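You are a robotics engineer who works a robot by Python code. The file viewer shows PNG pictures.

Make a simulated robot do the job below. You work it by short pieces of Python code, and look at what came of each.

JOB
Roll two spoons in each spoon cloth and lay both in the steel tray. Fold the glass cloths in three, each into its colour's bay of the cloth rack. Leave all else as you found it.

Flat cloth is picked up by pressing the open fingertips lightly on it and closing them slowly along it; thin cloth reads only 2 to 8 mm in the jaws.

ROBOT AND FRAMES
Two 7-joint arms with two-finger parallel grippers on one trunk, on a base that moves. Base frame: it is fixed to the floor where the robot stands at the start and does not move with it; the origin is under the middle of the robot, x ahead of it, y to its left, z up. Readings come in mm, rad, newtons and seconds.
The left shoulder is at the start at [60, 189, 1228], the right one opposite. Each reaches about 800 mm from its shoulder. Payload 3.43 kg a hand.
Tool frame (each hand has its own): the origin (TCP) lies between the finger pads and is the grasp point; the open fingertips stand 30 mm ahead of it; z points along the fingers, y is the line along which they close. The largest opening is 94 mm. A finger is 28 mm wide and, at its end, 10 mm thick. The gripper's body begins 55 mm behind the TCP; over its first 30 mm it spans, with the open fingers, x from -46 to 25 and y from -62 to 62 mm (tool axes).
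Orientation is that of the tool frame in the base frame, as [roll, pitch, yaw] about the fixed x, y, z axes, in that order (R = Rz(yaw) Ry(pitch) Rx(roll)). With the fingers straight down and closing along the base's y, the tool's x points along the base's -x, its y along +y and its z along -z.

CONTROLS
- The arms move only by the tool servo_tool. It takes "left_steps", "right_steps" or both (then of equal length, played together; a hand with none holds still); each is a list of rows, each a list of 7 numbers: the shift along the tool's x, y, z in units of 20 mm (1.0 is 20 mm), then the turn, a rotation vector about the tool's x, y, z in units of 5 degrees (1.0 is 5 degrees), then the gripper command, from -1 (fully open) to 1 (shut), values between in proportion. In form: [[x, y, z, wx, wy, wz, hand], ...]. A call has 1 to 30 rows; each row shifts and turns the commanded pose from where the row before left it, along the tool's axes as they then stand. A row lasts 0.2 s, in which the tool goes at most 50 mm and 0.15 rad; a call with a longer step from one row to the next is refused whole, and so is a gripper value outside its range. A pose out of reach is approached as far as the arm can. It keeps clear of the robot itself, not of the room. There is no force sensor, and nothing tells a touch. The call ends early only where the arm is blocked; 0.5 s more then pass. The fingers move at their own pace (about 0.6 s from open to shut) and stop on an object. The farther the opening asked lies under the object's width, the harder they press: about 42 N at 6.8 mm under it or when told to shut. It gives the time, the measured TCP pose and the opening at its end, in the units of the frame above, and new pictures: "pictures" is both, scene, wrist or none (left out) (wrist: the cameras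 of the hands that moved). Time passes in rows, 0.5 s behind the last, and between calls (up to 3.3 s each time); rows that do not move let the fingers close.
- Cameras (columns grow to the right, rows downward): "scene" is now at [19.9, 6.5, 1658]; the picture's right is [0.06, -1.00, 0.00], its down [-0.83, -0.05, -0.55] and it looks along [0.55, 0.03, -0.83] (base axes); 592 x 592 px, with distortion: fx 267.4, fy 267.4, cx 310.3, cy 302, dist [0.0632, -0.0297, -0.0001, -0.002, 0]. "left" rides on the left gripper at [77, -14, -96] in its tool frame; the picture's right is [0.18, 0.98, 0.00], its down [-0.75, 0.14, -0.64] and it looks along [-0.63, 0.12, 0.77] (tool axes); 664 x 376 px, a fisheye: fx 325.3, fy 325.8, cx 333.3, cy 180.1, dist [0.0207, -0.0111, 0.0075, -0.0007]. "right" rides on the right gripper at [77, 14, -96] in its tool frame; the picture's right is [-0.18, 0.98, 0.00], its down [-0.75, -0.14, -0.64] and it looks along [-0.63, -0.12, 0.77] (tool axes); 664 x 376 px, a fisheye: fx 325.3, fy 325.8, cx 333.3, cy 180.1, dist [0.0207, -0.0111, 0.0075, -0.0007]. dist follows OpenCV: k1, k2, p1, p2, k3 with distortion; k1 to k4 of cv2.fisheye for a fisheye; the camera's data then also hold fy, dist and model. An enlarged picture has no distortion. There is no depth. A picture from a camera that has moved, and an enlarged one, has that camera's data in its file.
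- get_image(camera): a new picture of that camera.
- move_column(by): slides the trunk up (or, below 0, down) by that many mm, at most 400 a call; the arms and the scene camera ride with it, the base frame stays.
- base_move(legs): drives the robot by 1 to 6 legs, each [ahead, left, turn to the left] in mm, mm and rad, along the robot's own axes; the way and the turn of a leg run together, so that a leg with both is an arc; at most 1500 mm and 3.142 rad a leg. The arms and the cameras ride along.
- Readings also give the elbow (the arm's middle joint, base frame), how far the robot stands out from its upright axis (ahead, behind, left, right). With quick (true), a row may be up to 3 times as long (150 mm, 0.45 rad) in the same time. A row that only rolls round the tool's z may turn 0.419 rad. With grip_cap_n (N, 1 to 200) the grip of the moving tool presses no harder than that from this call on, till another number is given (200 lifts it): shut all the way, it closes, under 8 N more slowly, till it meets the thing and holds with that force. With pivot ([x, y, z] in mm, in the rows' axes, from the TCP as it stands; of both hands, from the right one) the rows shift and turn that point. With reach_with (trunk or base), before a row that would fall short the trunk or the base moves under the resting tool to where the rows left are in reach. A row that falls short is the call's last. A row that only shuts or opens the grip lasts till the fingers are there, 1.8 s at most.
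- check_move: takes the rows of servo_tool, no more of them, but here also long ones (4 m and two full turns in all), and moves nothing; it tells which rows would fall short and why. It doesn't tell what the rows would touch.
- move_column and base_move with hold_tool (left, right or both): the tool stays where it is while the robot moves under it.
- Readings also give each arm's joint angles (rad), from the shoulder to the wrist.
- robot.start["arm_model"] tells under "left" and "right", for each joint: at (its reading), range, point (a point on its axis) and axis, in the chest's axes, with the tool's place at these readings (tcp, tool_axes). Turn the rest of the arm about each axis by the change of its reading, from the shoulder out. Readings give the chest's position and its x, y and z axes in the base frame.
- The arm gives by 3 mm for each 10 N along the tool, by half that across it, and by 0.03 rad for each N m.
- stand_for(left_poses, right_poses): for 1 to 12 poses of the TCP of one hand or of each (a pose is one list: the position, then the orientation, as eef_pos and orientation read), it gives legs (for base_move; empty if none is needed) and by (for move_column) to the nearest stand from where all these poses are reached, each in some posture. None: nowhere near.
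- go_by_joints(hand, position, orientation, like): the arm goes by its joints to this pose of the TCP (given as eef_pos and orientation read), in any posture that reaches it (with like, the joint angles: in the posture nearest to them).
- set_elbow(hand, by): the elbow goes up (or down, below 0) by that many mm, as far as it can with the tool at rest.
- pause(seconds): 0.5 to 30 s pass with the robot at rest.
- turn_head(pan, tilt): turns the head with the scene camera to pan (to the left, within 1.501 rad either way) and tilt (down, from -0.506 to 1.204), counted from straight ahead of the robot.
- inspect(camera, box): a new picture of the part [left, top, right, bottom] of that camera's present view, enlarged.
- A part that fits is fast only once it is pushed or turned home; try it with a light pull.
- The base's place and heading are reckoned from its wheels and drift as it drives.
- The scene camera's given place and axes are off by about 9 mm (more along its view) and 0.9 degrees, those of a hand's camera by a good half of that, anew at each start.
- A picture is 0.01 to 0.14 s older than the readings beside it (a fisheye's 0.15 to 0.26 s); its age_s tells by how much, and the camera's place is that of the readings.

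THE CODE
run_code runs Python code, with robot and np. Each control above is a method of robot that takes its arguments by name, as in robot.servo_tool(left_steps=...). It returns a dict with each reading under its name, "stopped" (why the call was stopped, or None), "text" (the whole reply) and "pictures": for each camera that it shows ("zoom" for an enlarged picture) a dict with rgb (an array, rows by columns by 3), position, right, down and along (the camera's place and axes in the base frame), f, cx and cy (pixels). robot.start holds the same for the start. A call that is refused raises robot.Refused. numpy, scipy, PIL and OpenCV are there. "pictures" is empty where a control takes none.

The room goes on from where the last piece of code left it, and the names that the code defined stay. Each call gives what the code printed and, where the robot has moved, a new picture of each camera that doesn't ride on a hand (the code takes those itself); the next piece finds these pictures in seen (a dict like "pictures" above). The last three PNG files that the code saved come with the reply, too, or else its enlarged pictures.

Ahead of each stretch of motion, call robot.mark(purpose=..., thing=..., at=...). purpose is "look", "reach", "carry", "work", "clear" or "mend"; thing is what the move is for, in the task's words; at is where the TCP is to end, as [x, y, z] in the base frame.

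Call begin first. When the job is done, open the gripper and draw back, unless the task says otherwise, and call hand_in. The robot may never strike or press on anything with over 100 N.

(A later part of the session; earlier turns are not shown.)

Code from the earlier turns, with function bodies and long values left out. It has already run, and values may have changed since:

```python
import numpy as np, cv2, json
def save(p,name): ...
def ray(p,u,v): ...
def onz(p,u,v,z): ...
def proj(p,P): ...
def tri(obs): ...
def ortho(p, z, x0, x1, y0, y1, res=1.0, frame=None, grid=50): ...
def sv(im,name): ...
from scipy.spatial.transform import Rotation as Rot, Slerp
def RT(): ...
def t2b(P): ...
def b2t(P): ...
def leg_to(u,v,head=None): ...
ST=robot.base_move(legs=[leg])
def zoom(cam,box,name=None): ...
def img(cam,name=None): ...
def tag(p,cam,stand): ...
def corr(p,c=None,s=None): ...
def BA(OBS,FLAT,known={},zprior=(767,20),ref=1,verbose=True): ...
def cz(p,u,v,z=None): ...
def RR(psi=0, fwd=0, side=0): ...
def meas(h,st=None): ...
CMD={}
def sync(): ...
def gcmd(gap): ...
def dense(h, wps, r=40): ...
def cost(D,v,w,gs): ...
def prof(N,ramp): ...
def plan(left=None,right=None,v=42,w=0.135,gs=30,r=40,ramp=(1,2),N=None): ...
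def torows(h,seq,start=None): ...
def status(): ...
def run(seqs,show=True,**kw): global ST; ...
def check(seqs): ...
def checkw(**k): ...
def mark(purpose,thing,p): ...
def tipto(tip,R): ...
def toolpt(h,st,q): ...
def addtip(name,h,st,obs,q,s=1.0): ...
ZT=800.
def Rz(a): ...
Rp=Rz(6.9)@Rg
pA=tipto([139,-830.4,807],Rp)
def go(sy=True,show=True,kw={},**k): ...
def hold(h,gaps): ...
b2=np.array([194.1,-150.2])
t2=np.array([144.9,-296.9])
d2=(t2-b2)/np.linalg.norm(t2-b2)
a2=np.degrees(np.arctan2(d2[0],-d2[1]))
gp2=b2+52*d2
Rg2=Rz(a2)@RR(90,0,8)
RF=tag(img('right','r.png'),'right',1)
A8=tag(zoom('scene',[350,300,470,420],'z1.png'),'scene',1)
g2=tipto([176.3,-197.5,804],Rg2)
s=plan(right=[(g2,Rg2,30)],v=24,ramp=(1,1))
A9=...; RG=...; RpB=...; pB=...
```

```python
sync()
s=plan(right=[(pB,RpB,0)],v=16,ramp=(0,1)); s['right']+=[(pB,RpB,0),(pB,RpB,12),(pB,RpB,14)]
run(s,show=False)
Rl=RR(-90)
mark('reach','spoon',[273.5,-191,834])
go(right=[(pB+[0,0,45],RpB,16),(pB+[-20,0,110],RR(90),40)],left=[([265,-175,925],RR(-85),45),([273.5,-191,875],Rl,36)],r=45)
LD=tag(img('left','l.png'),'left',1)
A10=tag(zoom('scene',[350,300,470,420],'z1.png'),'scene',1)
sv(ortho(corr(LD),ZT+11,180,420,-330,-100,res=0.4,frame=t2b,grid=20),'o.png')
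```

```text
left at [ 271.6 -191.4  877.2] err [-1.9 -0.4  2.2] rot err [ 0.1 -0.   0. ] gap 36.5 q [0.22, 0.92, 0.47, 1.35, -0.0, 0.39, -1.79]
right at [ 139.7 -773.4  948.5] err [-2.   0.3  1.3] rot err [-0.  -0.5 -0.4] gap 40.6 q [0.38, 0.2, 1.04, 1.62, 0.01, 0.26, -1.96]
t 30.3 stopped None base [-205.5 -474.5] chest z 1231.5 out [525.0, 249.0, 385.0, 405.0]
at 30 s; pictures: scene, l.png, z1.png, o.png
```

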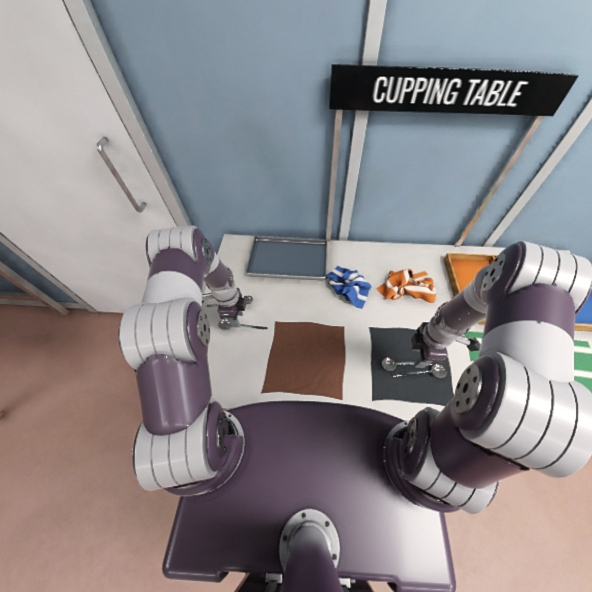

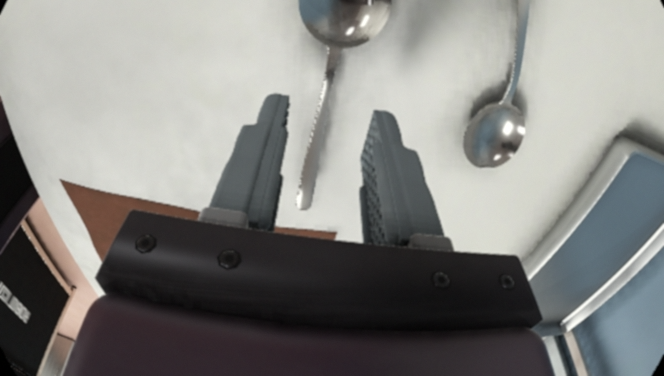

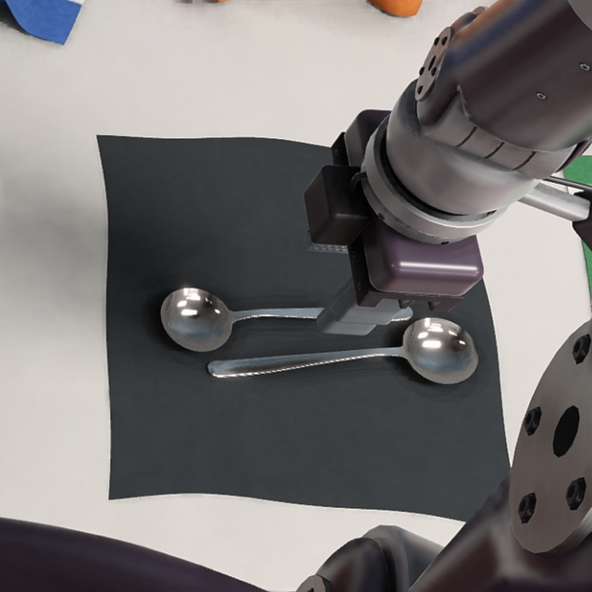

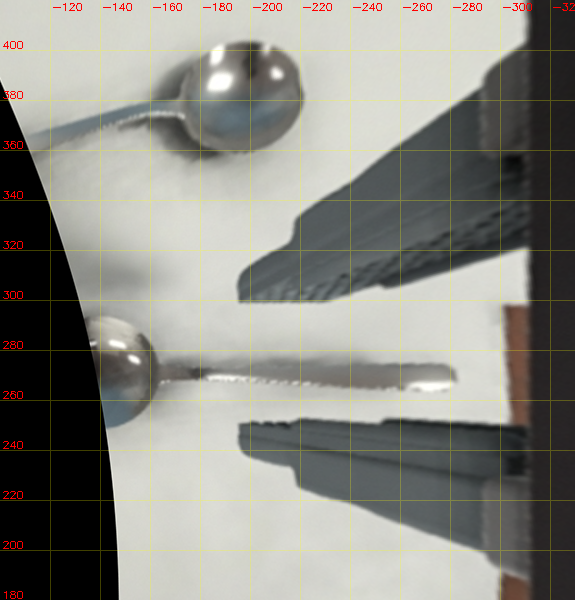

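```python
g3=tipto([271.5,-191,804],Rl)
sync()
s=plan(left=[(g3,Rl,30)],v=24,ramp=(1,1)); s['left']+=[(g3,Rl,14),(g3,Rl,0),(g3,Rl,0)]
run(s)
if ST['left_finger_gap']>2:
    zg=meas('left')[0][2]
    Rp3=Rz(6.9)@Rl
    p3=np.array([155+52*np.sin(np.radians(6.9)),-366-52*np.cos(np.radians(6.9)),zg+3.5])
    mark('carry','spoon',p3)
    go(left=[(g3+[0,-10,55],Rl,0),(p3+[10,15,55],Rp3,0),(p3+[0,0,20],Rp3,0)],r=40)
    LE=tag(img('left','l.png'),'left',1)
```

```text
left at [ 272.9 -191.3  833.5] err [ 1.4 -0.3 -0.5] rot err [-0.1  0.1  0. ] gap 5.3 q [0.22, 1.06, 0.47, 1.25, -0.0, 0.36, -1.8]
right at [ 139.7 -773.4  948.6] err [0.  0.  0.1] rot err [ 0.   0.  -0.1] gap 40.6 q [0.38, 0.2, 1.04, 1.62, 0.01, 0.26, -1.96]
t 32.5 stopped None base [-205.5 -474.5] chest z 1231.5 out [526.0, 249.0, 386.0, 405.0]
left at [ 159.8 -417.9  855.7] err [-1.4 -0.3 -1.3] rot err [ 0.1 -0.1  0.2] gap 5.3 q [-0.41, 0.78, 0.68, 1.6, -0.01, 0.08, -1.03]
right at [ 140.  -774.   948.5] err [ 0.3 -0.5 -0.1] rot err [-0.  -0.   0.1] gap 40.6 q [0.38, 0.21, 1.04, 1.62, 0.01, 0.26, -1.95]
t 34.7 stopped None base [-205.5 -474.4] chest z 1231.7 out [415.0, 249.0, 274.0, 406.0]
at 35 s; pictures: scene, l.png
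```

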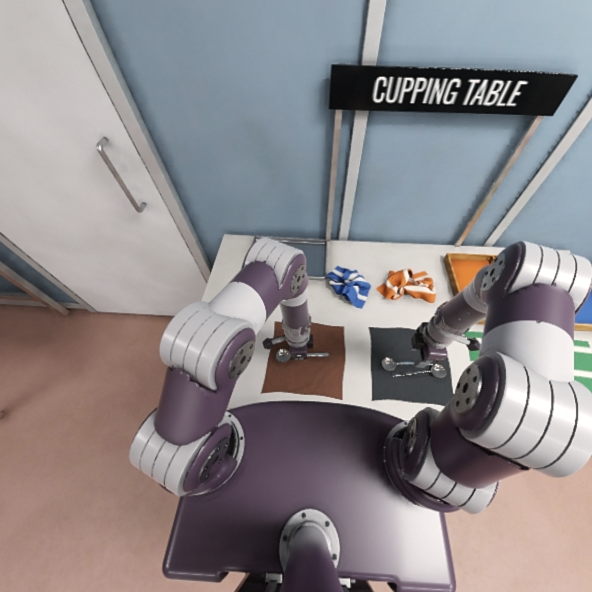

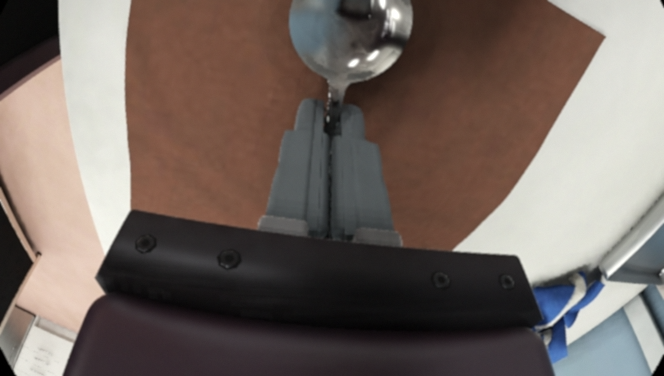

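```python
r=robot.get_image(camera='left'); print(r.keys(), r['text'])
s=plan(left=[(p3,Rp3,0)],v=14,ramp=(0,1)); s['left']+=[(p3,Rp3,0),(p3,Rp3,14),(p3,Rp3,18)]
run(s)
b4=np.array([382,-198]);t4=np.array([351.4,-47.5]);d4=(t4-b4)/np.linalg.norm(t4-b4); a4=np.degrees(np.arctan2(-d4[0],d4[1])); gp4=b4+51*d4; Rg4=Rz(a4)@Rl; print(a4,gp4)
mark('reach','spoon',[*gp4,834])
go(sy=False,left=[(p3+[0,0,60],Rp3,28),([gp4[0]-20,gp4[1]-20,905],Rg4,36),([*gp4,872],Rg4,36)],r=45)
LF=tag(img('left','l.png'),'left',1)
A11=tag(zoom('scene',[250,290,380,420],'z1.png'),'scene',1)
sv(ortho(corr(LF),ZT+11,260,480,-260,-30,res=0.4,frame=t2b,grid=20),'o.png')
```

```text
dict_keys(['stopped', 'text', 'taken', 'pictures']) taken
left at [ 160.3 -417.3  836.6] err [-0.9  0.3 -0.4] rot err [ 0.2 -0.   0.2] gap 18.3 q [-0.41, 0.84, 0.68, 1.55, -0.02, 0.06, -1.02]
right at [ 140.  -774.1  948.5] err [ 0.3 -0.6 -0.1] rot err [0. 0. 0.] gap 40.6 q [0.38, 0.21, 1.04, 1.62, 0.01, 0.26, -1.96]
t 36.2 stopped None base [-205.5 -474.5] chest z 1231.7 out [417.0, 249.0, 274.0, 406.0]
11.492845208241956 [ 371.8 -148. ]
left at [ 370.9 -147.4  872.2] err [-0.9  0.6  0.2] rot err [ 0.1 -0.1 -0.4] gap 35.2 q [0.26, 1.33, 0.19, 0.82, -0.0, 0.8, -1.64]
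right at [ 140.1 -773.   948.8] err [0.4 0.4 0.2] rot err [0. 0. 0.] gap 40.6 q [0.38, 0.2, 1.04, 1.62, 0.02, 0.26, -1.96]
t 38.8 stopped None base [-205.5 -474.5] chest z 1231.4 out [629.0, 249.0, 425.0, 405.0]
at 39 s; pictures: scene, l.png, z1.png, o.png
```

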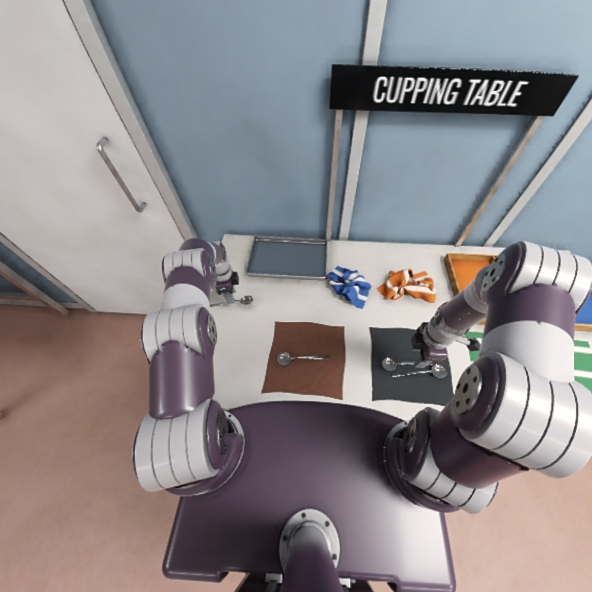

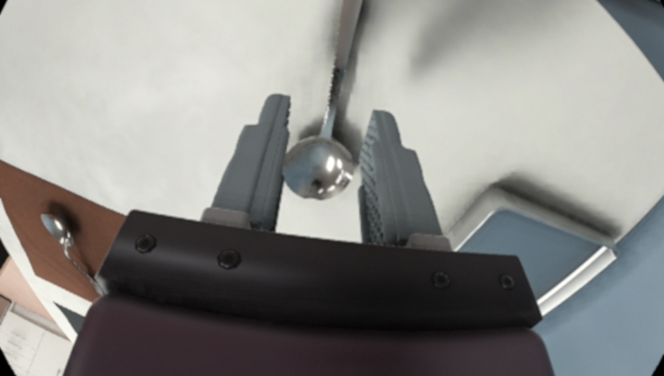

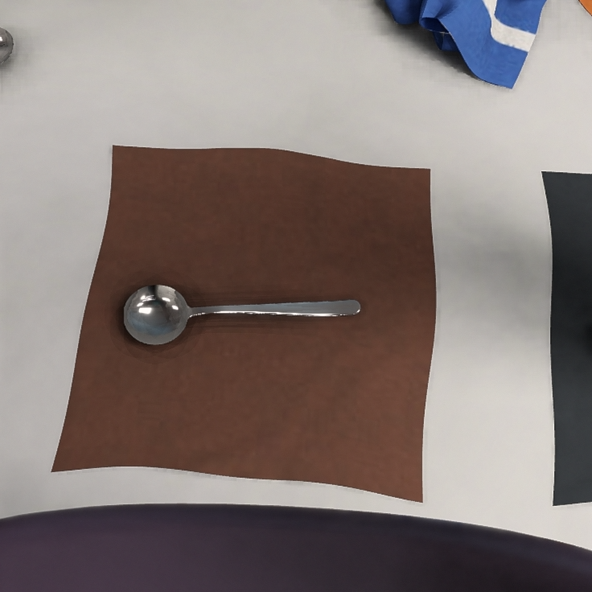

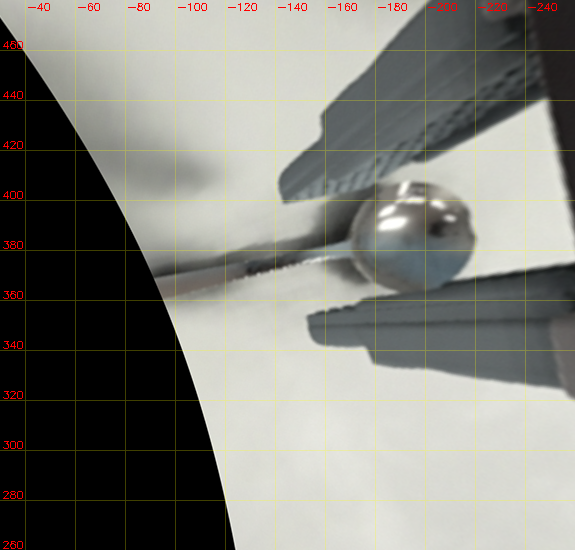

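```python
def go(sy=False,show=True,kw={},**k):
    if sy: sync()
    return run(plan(**k),show=show,**kw)
print('B bowl',cz(A11,156,314,ZT+13),'tip',cz(A11,360,307,ZT+3))
g4=tipto([374,-145,804],Rg4)
s=plan(left=[(g4,Rg4,30)],v=24,ramp=(1,1)); s['left']+=[(g4,Rg4,14),(g4,Rg4,0),(g4,Rg4,0)]
run(s)
if ST['left_finger_gap']>2:
    zg=meas('left')[0][2]
    Rp4=Rz(6.9)@Rl
    p4=np.array([144-51*np.sin(np.radians(6.9)),-526+51*np.cos(np.radians(6.9)),zg+3.5])
    mark('carry','spoon',p4)
    go(left=[(g4+[-10,-10,65],Rg4,0),(p4+[10,15,65],Rp4,0),(p4+[0,0,28],Rp4,0)],r=40)
    LG=tag(img('left','l.png'),'left',1)
    A12=tag(zoom('scene',[250,290,380,420],'z1.png'),'scene',1)
```

```text
B bowl [ 154.5 -369.6  813. ] tip [ 174.7 -522.   803. ]
left at [ 371.9 -143.9  834. ] err [-2.1  1.1 -0. ] rot err [ 0.1  0.2 -0.3] gap 5.1 q [0.26, 1.49, 0.14, 0.7, -0.0, 0.82, -1.64]
right at [ 140.  -773.2  948.7] err [0.3 0.2 0.1] rot err [0. 0. 0.] gap 40.6 q [0.38, 0.2, 1.04, 1.62, 0.01, 0.26, -1.96]
t 40.9 stopped None base [-205.5 -474.5] chest z 1231.4 out [631.0, 249.0, 429.0, 405.0]
left at [ 136.  -474.7  863.8] err [-1.9  0.7 -1.7] rot err [ 0.  -0.  -0.2] gap 5.1 q [-0.6, 0.75, 0.69, 1.58, -0.0, 0.12, -0.86]
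right at [ 139.7 -774.3  946.6] err [ 0.  -0.9 -2. ] rot err [-0.  -0.   0.1] gap 40.6 q [0.38, 0.21, 1.04, 1.62, 0.01, 0.26, -1.95]
t 43.9 stopped None base [-205.5 -474.4] chest z 1230.5 out [391.0, 249.0, 279.0, 406.0]
at 44 s; pictures: scene, l.png, z1.png
```

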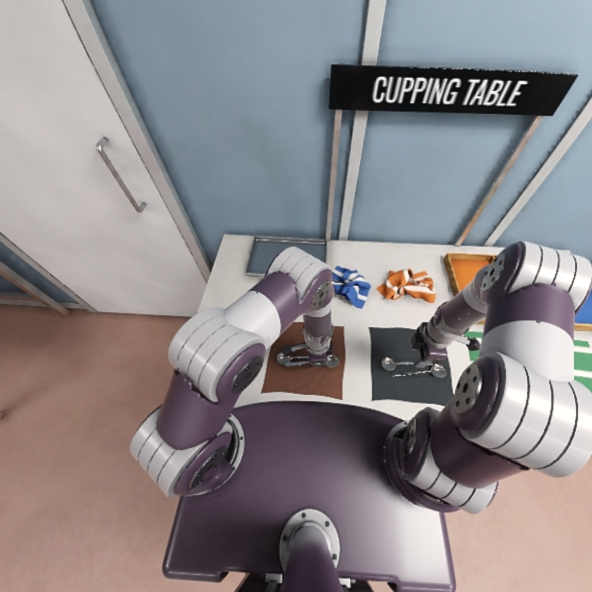

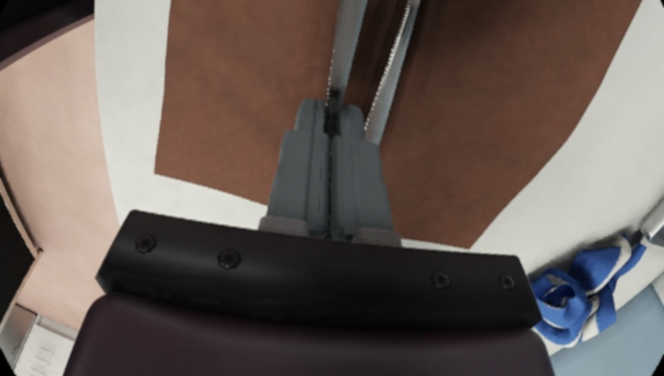

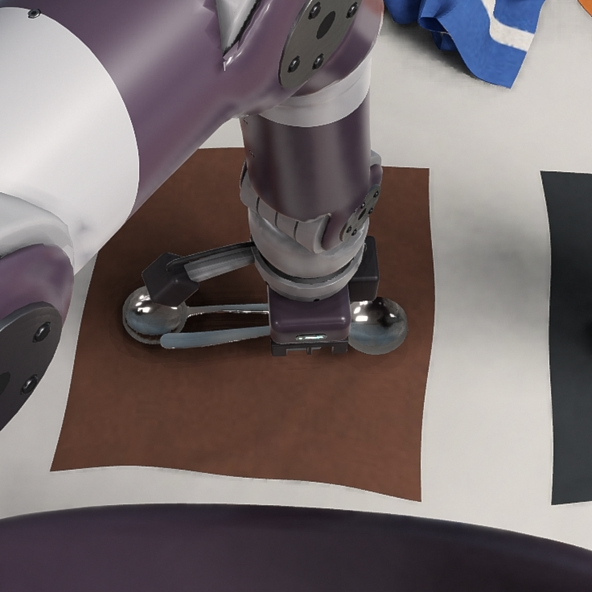

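```python
print('A tip',cz(A12,160,341,ZT+3+30),'A bowl',cz(A12,378,325,ZT+13+30))
p4b=p4+[1,0,1]
s=plan(left=[(p4b,Rp4,0)],v=16,ramp=(0,1)); s['left']+=[(p4b,Rp4,0),(p4b,Rp4,12),(p4b,Rp4,14)]
run(s)
Rr=RR(90)
s=plan(left=[(p4b+[0,0,55],Rp4,16),([72,-368,885],Rl,38),([70,-365,850],Rl,38)],right=[([80,-560,915],Rr,38),([63,-527,850],Rr,38)],r=40)
check(s)
```

```text
A tip [ 126.2 -378.   833. ] A bowl [ 145.1 -533.7  843. ]
left at [ 137.3 -475.2  839.1] err [-1.6  0.2  0.6] rot err [ 0.1  0.  -0.2] gap 14.0 q [-0.6, 0.83, 0.7, 1.52, -0.0, 0.09, -0.86]
right at [ 139.6 -774.5  946.6] err [-0.1 -1.  -2. ] rot err [ 0.1 -0.   0.1] gap 40.6 q [0.38, 0.21, 1.04, 1.62, 0.01, 0.26, -1.95]
t 46.0 stopped None base [-205.5 -474.5] chest z 1230.5 out [392.0, 249.0, 279.0, 406.0]
9 rows: every row is in reach
at 46 s; pictures: scene
```

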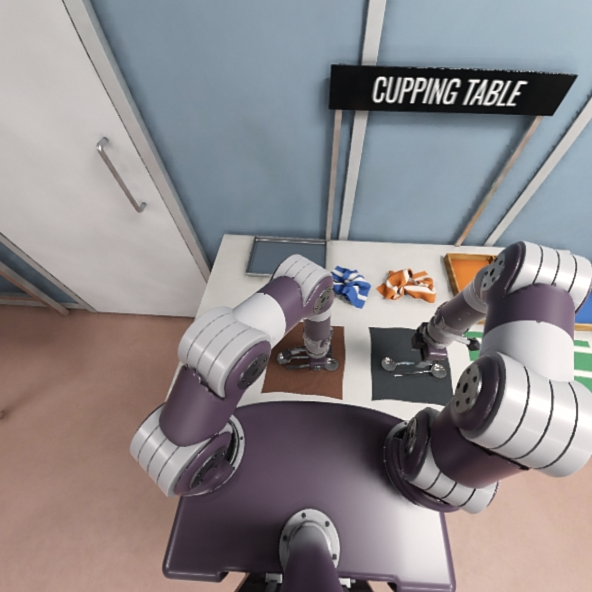

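```python
mark('reach','brown spoon cloth',[70,-365,829])
run(s)
def both(tagn=1,l='l.png',r='r.png'):
    return tag(img('left',l),'left',tagn),tag(img('right',r),'right',tagn)
LH,RH=both()
o1=ortho(corr(LH),ZT+1,0,220,-600,-300,res=0.5,frame=t2b,grid=20); o2=ortho(corr(RH),ZT+1,0,220,-600,-300,res=0.5,frame=t2b,grid=20)
sv(np.hstack([o1,o2]),'o.png')
```

```text
left at [  67.7 -365.3  849.8] err [-2.3 -0.3 -0.2] rot err [0.3 0.1 0. ] gap 38.0 q [-0.37, 0.6, 0.94, 1.81, 0.02, -0.21, -1.23]
right at [  60.9 -529.7  848.6] err [-2.1 -2.7 -1.4] rot err [-0.2  0.3  0.2] gap 38.1 q [-0.58, 0.35, 1.34, 1.45, 0.06, 0.02, -1.05]
t 48.9 stopped None base [-205.5 -474.5] chest z 1225.9 out [365.0, 249.0, 274.0, 279.0]
at 49 s; pictures: scene, l.png, r.png, o.png
```

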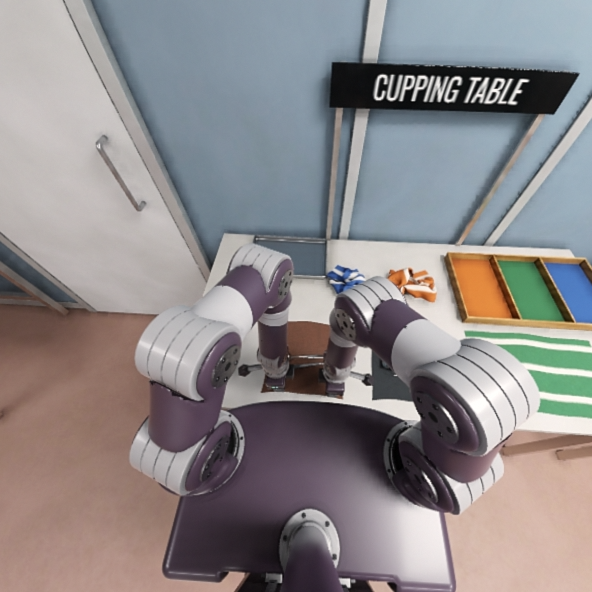

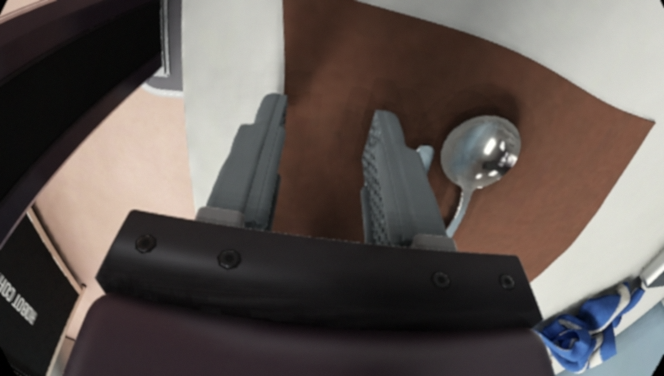

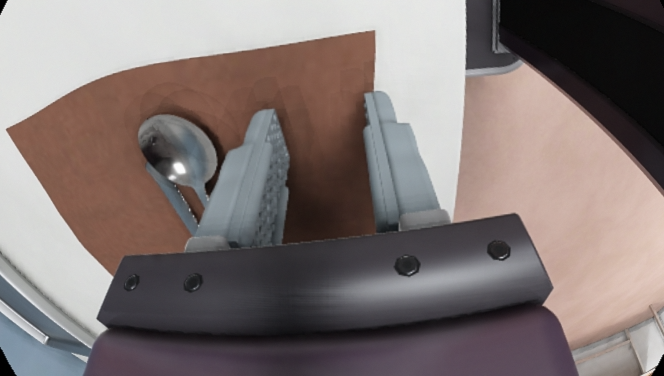

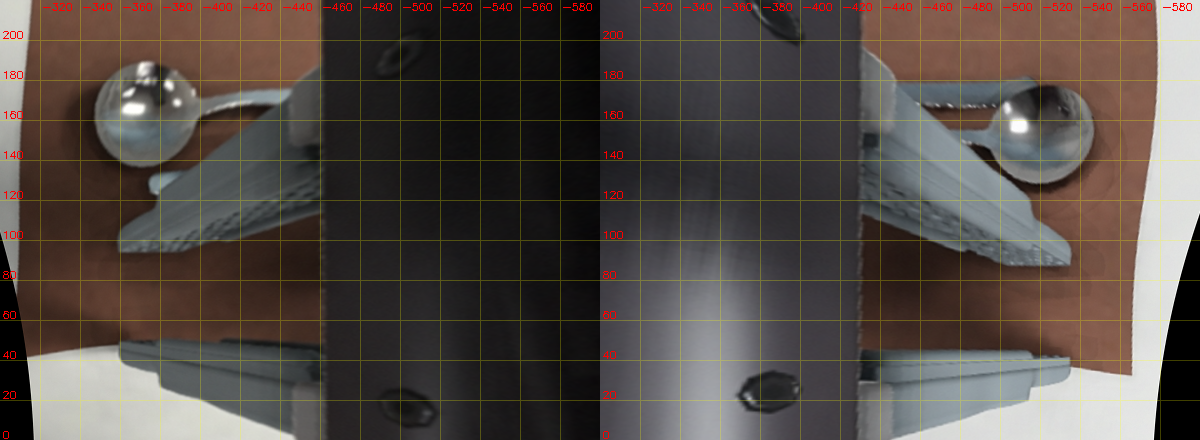

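```python
def pinch_seq(p,R,g0,d,n=7,press=0):
    # p: TCP at contact; d: unit vector (table) from the moving finger to the one that stays; d=0: symmetric
    d=np.array(d,float); p=np.array(p,float); out=[]
    for i in range(1,n+1):
        g=g0*(1-i/n); out.append((p+d*(g0-max(g,4))/2,R,g))
    out.append(out[-1]); return out
pl=np.array([75,-365,829.2]);pr=np.array([66,-525,830.])
s=plan(left=[(pl+[0,0,8],Rl,38),(pl,Rl,38)],right=[(pr+[0,0,8],Rr,38),(pr,Rr,38)],v=9,r=5,ramp=(0,1))
s['left']+=[(pl,Rl,38)]+pinch_seq(pl,Rl,38,[1,0,0]); s['right']+=[(pr,Rr,38)]+pinch_seq(pr,Rr,38,[1,0,0])
run(s)
LH,RH=both()
zoom('scene',[250,310,380,420],'z1.png');
```

```text
left at [  88.6 -365.1  831. ] err [-3.4 -0.1  1.8] rot err [ 0.2  0.1 -0. ] gap 6.6 q [-0.33, 0.69, 0.9, 1.73, 0.0, -0.17, -1.25]
right at [  80.4 -524.9  830.6] err [-2.6  0.1  0.6] rot err [-0.1  0.5  0.3] gap 1.8 q [-0.55, 0.41, 1.36, 1.31, 0.03, 0.08, -1.06]
t 56.7 stopped None base [-205.5 -474.5] chest z 1223.4 out [379.0, 249.0, 272.0, 279.0]
at 57 s; pictures: scene, l.png, r.png, z1.png
```

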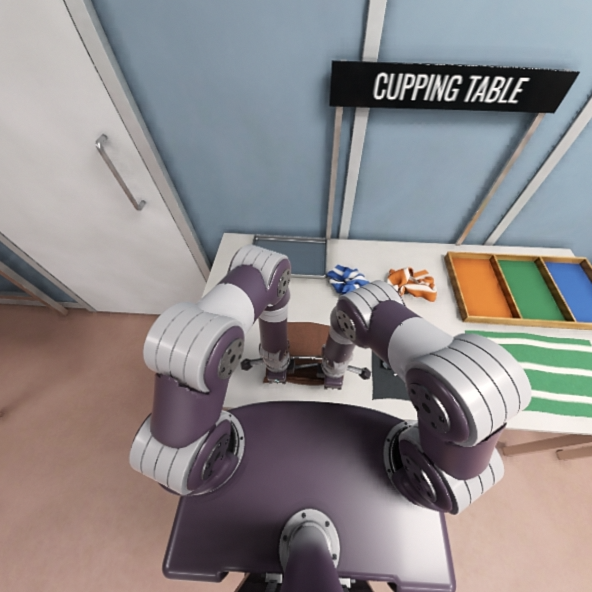

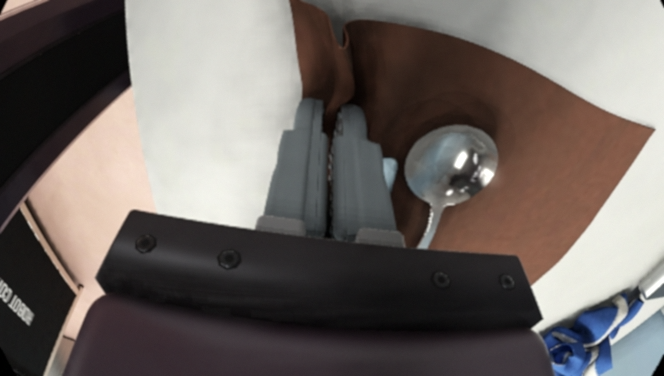

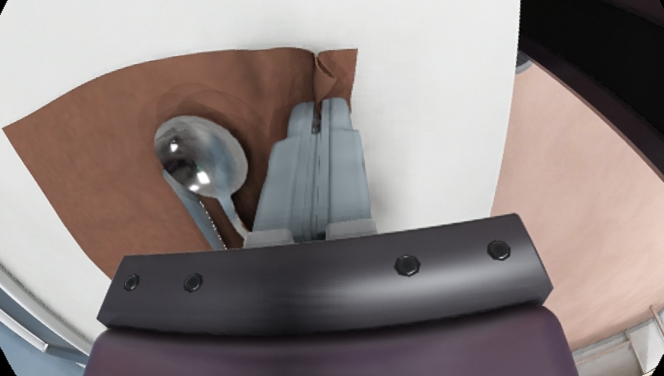

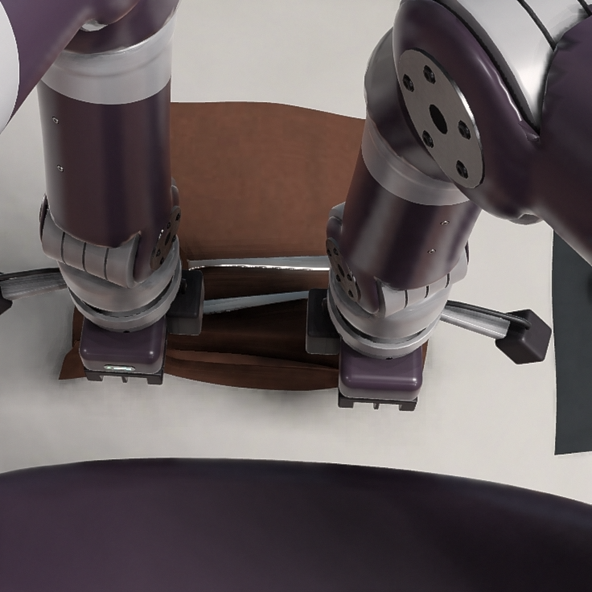

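```python
sync(); 
def arcwp(h,psi,v,pts):
    return [(tipto([u,v,z],RR(psi,f)),RR(psi,f),0) for u,z,f in pts]
mark('work','brown spoon cloth',tipto([160,-365,827],RR(-90,-22)))
s=plan(left=arcwp('left',-90,-365,[(96,822,-3),(122,838,-12),(150,834,-20),(163,827,-22)]),right=arcwp('right',90,-525,[(90,824,-3),(120,842,-12),(150,836,-20),(163,827,-22)]),v=14,r=14)
check(s); run(s)
LH,RH=both()
zoom('scene',[250,300,380,420],'z1.png');
```

```text
10 rows: every row is in reach
left at [ 164.6 -364.8  855.7] err [-9.7  0.2  0.9] rot err [-3.5 -2.6  1.2] gap 6.5 q [-0.18, 1.4, -0.4, 2.0, -2.88, -0.48, 1.5]
right at [ 175.1 -525.   854. ] err [ 0.8 -0.  -0.8] rot err [ 0.1 -0.1 -0.1] gap 1.8 q [-0.33, 0.82, 0.97, 0.89, 0.17, 0.84, -1.36]
t 60.4 stopped None base [-205.5 -474.5] chest z 1228.4 out [508.0, 249.0, 265.0, 272.0]
at 60 s; pictures: scene, l.png, r.png, z1.png
```

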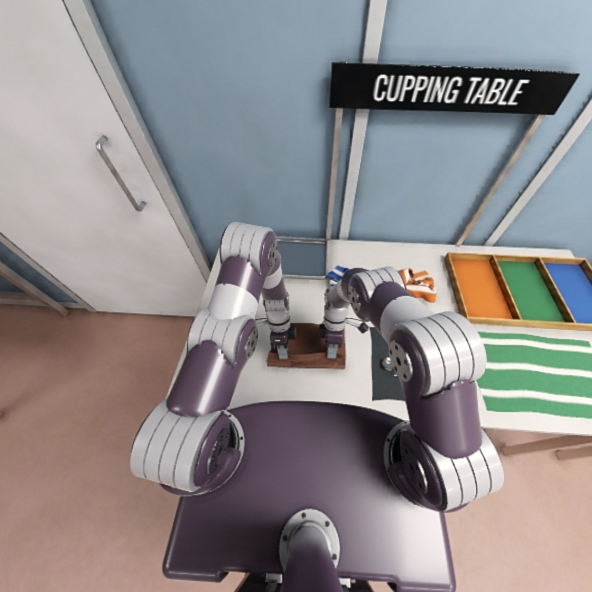

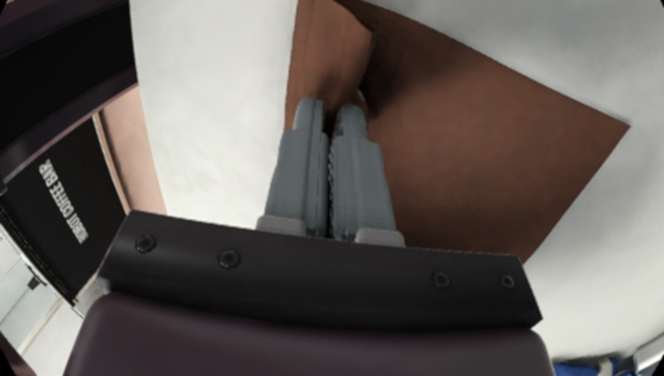

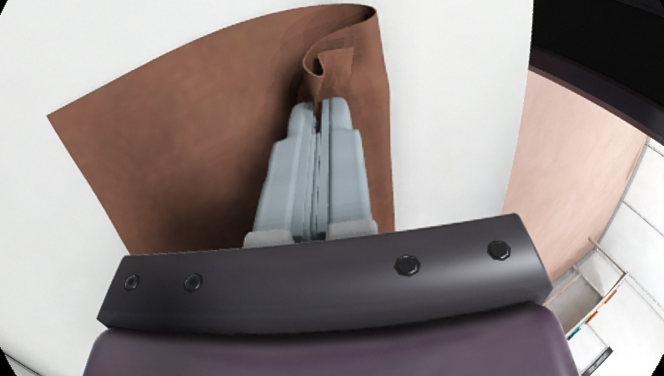

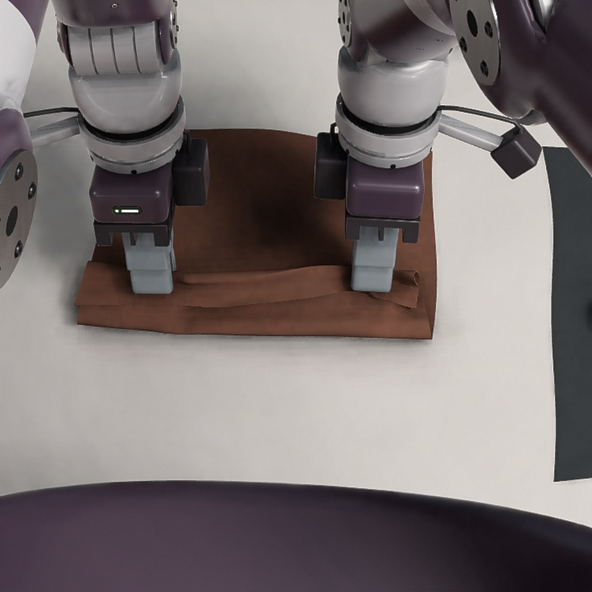

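```python
AM=robot.start['arm_model']
def fk(h,q):
    m=AM[h]; Rm=np.eye(3); t=np.zeros(3); pts=[];ax=[]
    for i in range(7):
        a=Rm@np.array(m['axis'][i]); a/=np.linalg.norm(a); p=Rm@np.array(m['point'][i])+t; pts.append(p);ax.append(a)
        Ri=Rot.from_rotvec(a*(q[i]-m['at'][i])).as_matrix(); Rm=Ri@Rm; t=Ri@(t-p)+p
    T=np.array(m['tool_axes']).T; U,_,Vt=np.linalg.svd(T)
    return Rm@np.array(m['tcp'])+t, Rm@(U@Vt), np.array(pts), np.array(ax)
def chest(st=None):
    st=ST if st is None else st
    M=np.array(st['chest axes']).T; U,_,Vt=np.linalg.svd(M); return b2t(st['chest position']), RT().T@(U@Vt)
def simik(h,seq,q0=None,ch=None,start=None,sub=6,verbose=True,every=1):
    q=np.array(ST[h+'_joint angles'] if q0 is None else q0,float); cp,cR=chest() if ch is None else ch
    lo,hi=np.array(AM[h]['range']).T; p0,R0_=CMD[h] if start is None else start; out=[]
    for k,e in enumerate(seq):
        p1,R1=np.array(e[0],float),e[1]; rv=Rot.from_matrix(R1@R0_.T).as_rotvec()
        ns=max(sub,int(np.linalg.norm(p1-p0)/8),int(np.linalg.norm(rv)/0.025))
        for s in np.linspace(0,1,ns+1)[1:]:
            pt=cR.T@(p0+s*(p1-p0)-cp); Rt=cR.T@Rot.from_rotvec(s*rv).as_matrix()@R0_
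            for it in range(4):
                p,R,pts,ax=fk(h,q); er=np.r_[(pt-p)/1000,0.3*Rot.from_matrix(Rt@R.T).as_rotvec()]
                J=np.r_[np.cross(ax,p-pts).T/1000,0.3*ax.T]
                dq=J.T@np.linalg.solve(J@J.T+1e-5*np.eye(6),er)
                bad=((q+dq<lo+0.02)&(dq<0))|((q+dq>hi-0.02)&(dq>0))
                if bad.any():
                    J[:,bad]=0; dq=J.T@np.linalg.solve(J@J.T+1e-5*np.eye(6),er)
                q=np.clip(q+np.clip(dq,-.2,.2),lo,hi)
        p,R,_,_=fk(h,q); e1=np.linalg.norm(pt-p); e2=np.degrees(Rot.from_matrix(Rt@R.T).magnitude())
        if verbose and (k%every==0 or k==len(seq)-1): print(h[0],k,np.round(p1).tolist(),np.round(q,2).tolist(),'%.1f mm %.1f deg'%(e1,e2) if e1>1 or e2>.5 else '')
        out.append(q.copy()); p0,R0_=p1,R1
    return np.array(out)
cp,cR=chest()
for h in ('left','right'):
    p,R,_,_=fk(h,ST[h+'_joint angles']); print(cp+cR@p,meas(h)[0])
simik('left',s['left'],q0=[-0.33,0.69,0.9,1.73,0.0,-0.17,-1.25],start=(np.array([88.6,-365.1,831.]),Rl))
simik('right',s['right'],q0=[-0.55,0.41,1.36,1.31,0.03,0.08,-1.06],start=(np.array([80.4,-524.9,830.6]),Rr),every=4)
A13=tag(zoom('scene',[255,310,365,385],'z1.png'),'scene',1)
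sv(ortho(corr(A13),ZT+12,80,340,-610,-290,res=0.5,frame=t2b,grid=20),'o.png')
zoom('right',[270,0,410,140],'rz.png');
```

```text
[ 163.6 -366.   857.4] [ 164.6 -364.8  855.7]
[ 175.4 -525.5  854.2] [ 175.1 -525.   854. ]
l 0 [91.0, -365.0, 837.0] [-0.32, 0.69, 0.89, 1.72, -0.02, -0.15, -1.23] 
l 1 [97.0, -365.0, 847.0] [-0.31, 0.69, 0.84, 1.75, -0.14, -0.09, -1.13] 
l 2 [105.0, -365.0, 856.0] [-0.29, 0.86, 0.5, 1.93, -0.43, -0.06, -0.86] 
l 3 [116.0, -365.0, 861.0] [-0.27, 1.23, -0.22, 2.27, -1.68, -0.04, 0.37] 
l 4 [128.0, -365.0, 865.0] [-0.25, 1.23, -0.23, 2.19, -2.81, -0.16, 1.48] 
l 5 [140.0, -365.0, 865.0] [-0.22, 1.28, -0.31, 2.22, -2.81, -0.23, 1.46] 27.1 mm 1.8 deg
l 6 [152.0, -365.0, 863.0] [-0.21, 1.28, -0.31, 2.22, -2.81, -0.3, 1.44] 51.8 mm 2.9 deg
l 7 [163.0, -365.0, 860.0] [-0.19, 1.28, -0.31, 2.22, -2.81, -0.36, 1.43] 74.3 mm 3.9 deg
l 8 [171.0, -365.0, 857.0] [-0.18, 1.28, -0.31, 2.22, -2.81, -0.38, 1.43] 86.3 mm 4.4 deg
l 9 [174.0, -365.0, 855.0] [-0.18, 1.28, -0.31, 2.22, -2.81, -0.4, 1.43] 92.4 mm 4.6 deg
r 0 [83.0, -525.0, 837.0] [-0.54, 0.41, 1.36, 1.29, 0.08, 0.1, -1.11] 
r 4 [124.0, -525.0, 869.0] [-0.42, 0.46, 1.21, 1.17, 0.18, 0.48, -1.31] 
r 8 [171.0, -525.0, 857.0] [-0.34, 0.78, 0.99, 0.91, 0.17, 0.82, -1.36] 
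r 9 [174.0, -525.0, 855.0] [-0.34, 0.81, 0.97, 0.89, 0.17, 0.84, -1.37]
at 60 s; pictures: z1.png, o.png, rz.png
```

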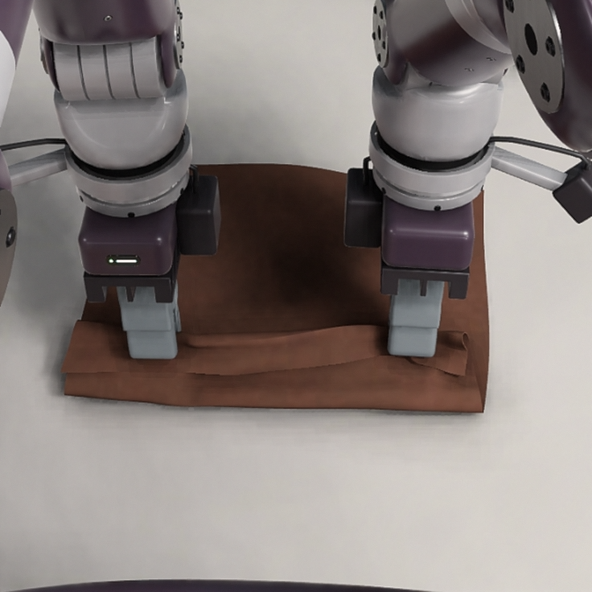

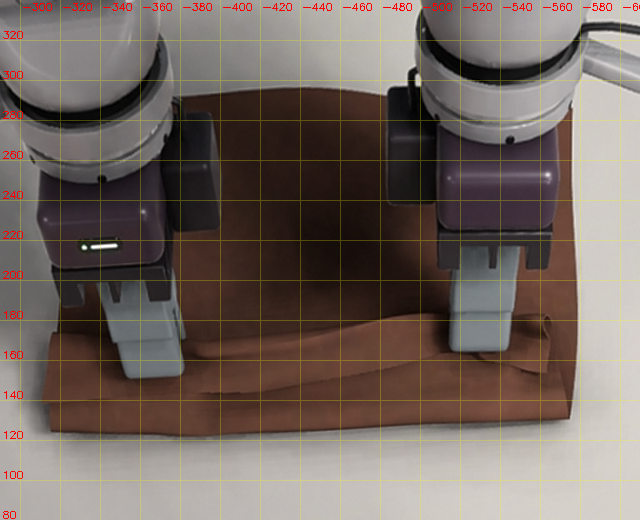

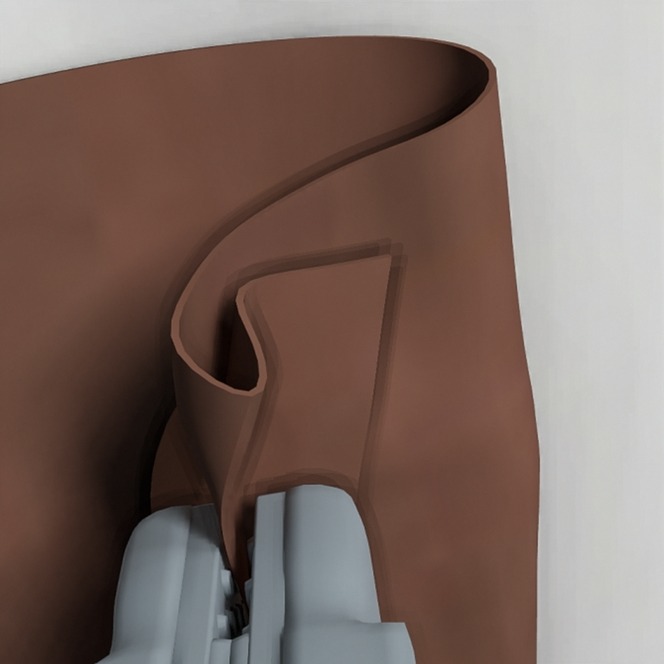

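```python
def wp(psi,u,v,z,f,g,r=None,side=0): return (tipto([u,v,z],RR(psi,f,side)),RR(psi,f,side),g,r)
mark('clear','brown spoon cloth',[225,-365,900])
s=plan(left=[wp(-90,176,-365,829,-18,30),wp(-90,205,-365,826,-10,40),wp(-90,222,-365,840,-5,40),wp(-90,228,-365,885,-3,40)],
       right=[wp(90,179,-525,829,-18,30),wp(90,208,-525,826,-10,40),wp(90,225,-525,840,-5,40),wp(90,235,-527,885,0,40)],v=16,gs=12,r=12)
simik('right',s['right'],every=4); check(s)
```

```text
r 0 [177.0, -525.0, 855.0] [-0.34, 0.81, 0.97, 0.89, 0.16, 0.83, -1.36] 
r 4 [217.0, -525.0, 860.0] [-0.34, 0.73, 1.02, 0.9, 0.08, 0.63, -1.3] 
r 8 [234.0, -527.0, 910.0] [-0.34, 0.5, 1.08, 1.02, 0.0, 0.54, -1.22] 
r 9 [235.0, -527.0, 915.0] [-0.34, 0.48, 1.09, 1.03, -0.0, 0.54, -1.22] 
10 rows: left hand would fall short: row 2, 3 (row 2: joint 5 at its end (1 is at the shoulder); short by 5.0 mm and 0.017 rad; another posture of the arm reaches the last pose; with reach_with the robot looks for a place from which the rows are in reach)
at 60 s; pictures: scene
```

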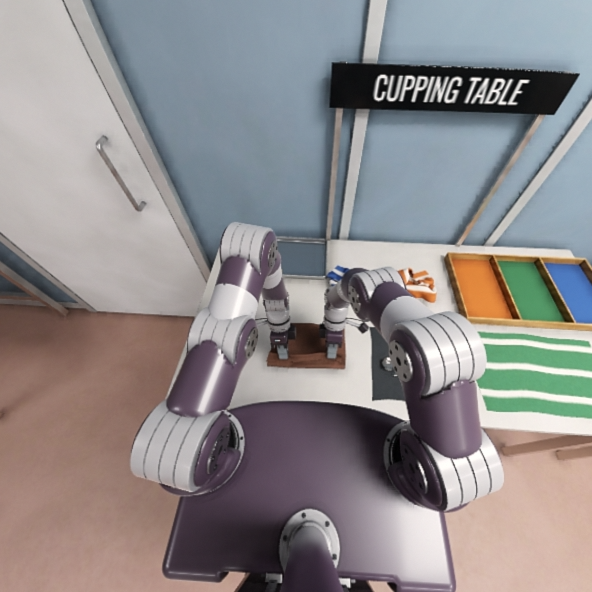

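```python
print(robot.check_move(left_steps=[[0,0,0,0,0,0,1]])['text'])
CMD['left']=meas('left')
s=plan(left=[wp(-90,171,-366,829,-16,30,side=-5),wp(-90,203,-366,826,-9,40,side=-5),wp(-90,222,-366,840,-5,40,side=-5),wp(-90,228,-366,895,-3,40,side=-4)],
       right=[wp(90,179,-525,829,-18,30),wp(90,208,-525,826,-10,40),wp(90,225,-525,840,-5,40),wp(90,235,-535,885,0,40)],v=16,gs=12,r=12)
check(s); simik('left',s['left']);
```

```text
every row is in reach
11 rows: left hand would fall short: row 10 (row 10: joint 5 at its end (1 is at the shoulder); short by 5.0 mm and 0.0 rad; another posture of the arm reaches the last pose; with reach_with the robot looks for a place from which the rows are in reach)
l 0 [167.0, -365.0, 856.0] [-0.17, 1.31, -0.22, 1.91, -2.86, -0.47, 1.48] 
l 1 [173.0, -364.0, 857.0] [-0.17, 1.3, -0.22, 1.91, -2.85, -0.45, 1.46] 
l 2 [180.0, -364.0, 857.0] [-0.16, 1.3, -0.22, 1.91, -2.84, -0.44, 1.44] 
l 3 [193.0, -363.0, 857.0] [-0.16, 1.29, -0.22, 1.91, -2.81, -0.38, 1.41] 
l 4 [208.0, -363.0, 858.0] [-0.16, 1.28, -0.22, 1.91, -2.79, -0.32, 1.39] 
l 5 [220.0, -363.0, 867.0] [-0.16, 1.26, -0.23, 1.92, -2.78, -0.3, 1.38] 
l 6 [226.0, -363.0, 880.0] [-0.16, 1.22, -0.24, 1.95, -2.8, -0.29, 1.39] 
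l 7 [227.0, -364.0, 895.0] [-0.16, 1.18, -0.24, 1.98, -2.83, -0.3, 1.43] 
l 8 [228.0, -364.0, 910.0] [-0.16, 1.12, -0.2, 1.99, -2.84, -0.3, 1.44] 
l 9 [229.0, -364.0, 920.0] [-0.16, 1.0, -0.1, 1.92, -2.84, -0.3, 1.44] 28.7 mm 4.3 deg
l 10 [230.0, -364.0, 925.0] [-0.16, 1.0, -0.1, 1.92, -2.84, -0.3, 1.44] 26.1 mm 4.2 deg
at 60 s; pictures: scene
```

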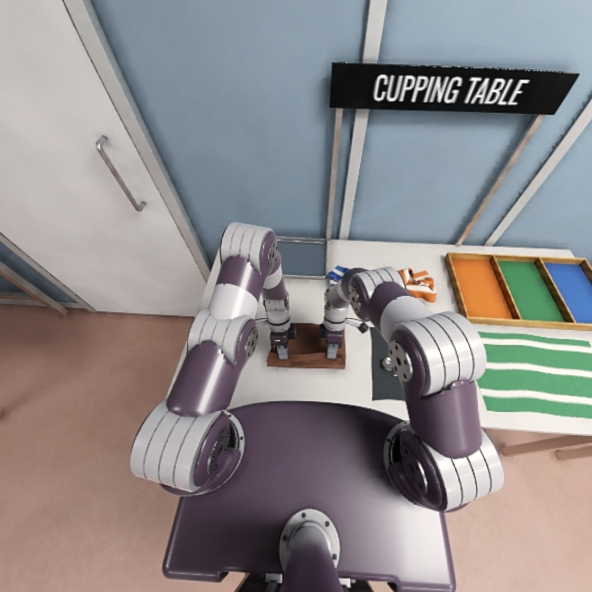

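```python
s=plan(left=[wp(-90,171,-366,829,-16,30,side=-5),wp(-90,203,-366,826,-9,40,side=-5),wp(-90,222,-366,840,-5,40,side=-5),wp(-90,228,-366,895,-1,40,side=-5.5)],
       right=[wp(90,179,-525,829,-18,30),wp(90,208,-525,826,-10,40),wp(90,225,-525,840,-5,40),wp(90,235,-535,885,0,40)],v=16,gs=12,r=12)
r=check(s)
if 'every row' in r['text']:
    run(s)
    LH,RH=both()
    A13=tag(zoom('scene',[255,310,365,385],'z1.png'),'scene',1)
```

```text
11 rows: every row is in reach
left at [ 228.8 -364.2  925.5] err [ 0.3 -1.1  0.6] rot err [0.1 0.1 0. ] gap 40.2 q [-0.16, 1.16, -0.41, 2.14, -2.78, -0.27, 1.37]
right at [ 235.2 -536.3  914.1] err [ 0.2 -1.3 -0.9] rot err [ 0.2 -0.2 -0.2] gap 40.0 q [-0.32, 0.47, 1.08, 1.06, 0.0, 0.52, -1.24]
t 63.1 stopped None base [-205.5 -474.5] chest z 1228.5 out [491.0, 249.0, 264.0, 272.0]
at 63 s; pictures: scene, l.png, r.png, z1.png
```

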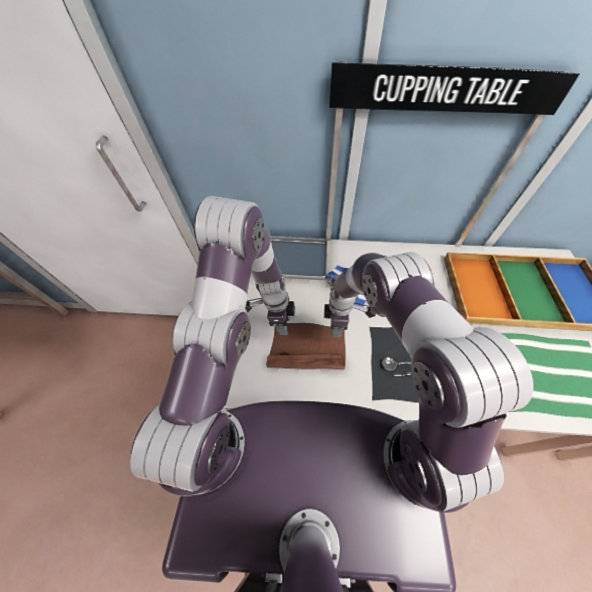

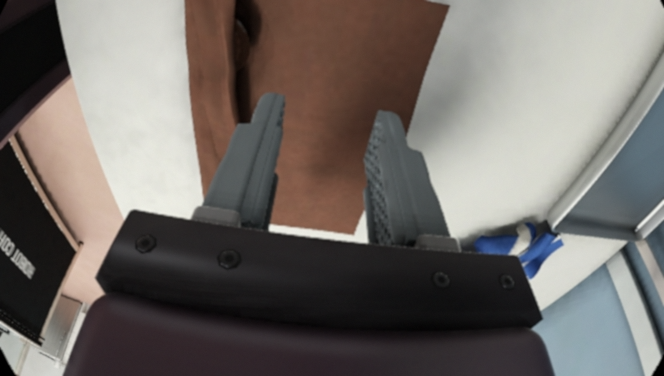

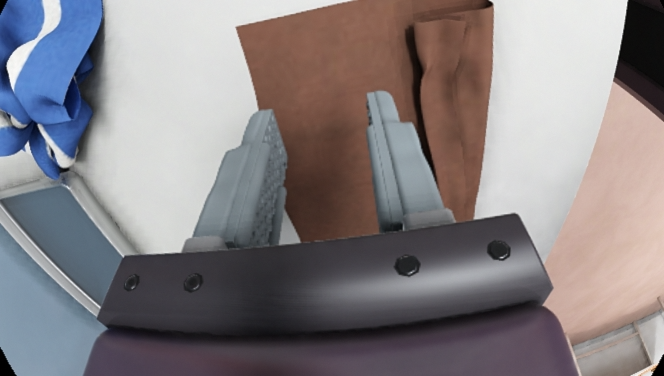

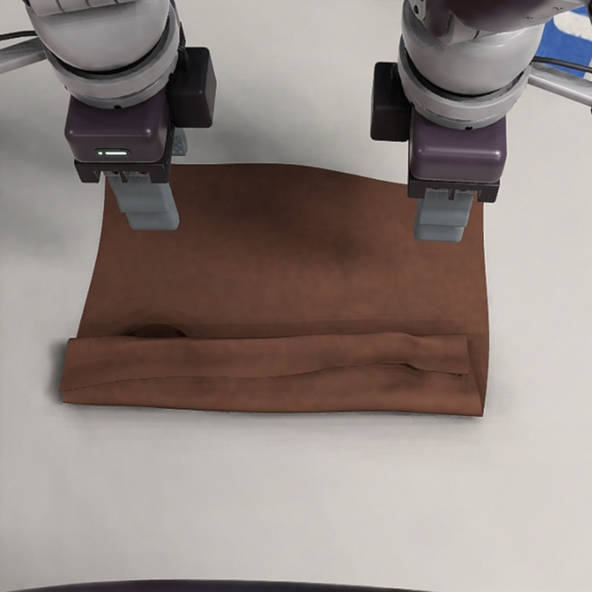

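```python
RHz=tag(zoom('right',[380,0,530,150],'rz.png'),'right',1)
LHz=tag(zoom('left',[150,0,300,150],'lz.png'),'left',1)
sv(ortho(corr(A13),ZT+12,80,340,-610,-290,res=0.4,frame=t2b,grid=20),'o.png')
```

```text
at 63 s; pictures: rz.png, lz.png, o.png
```

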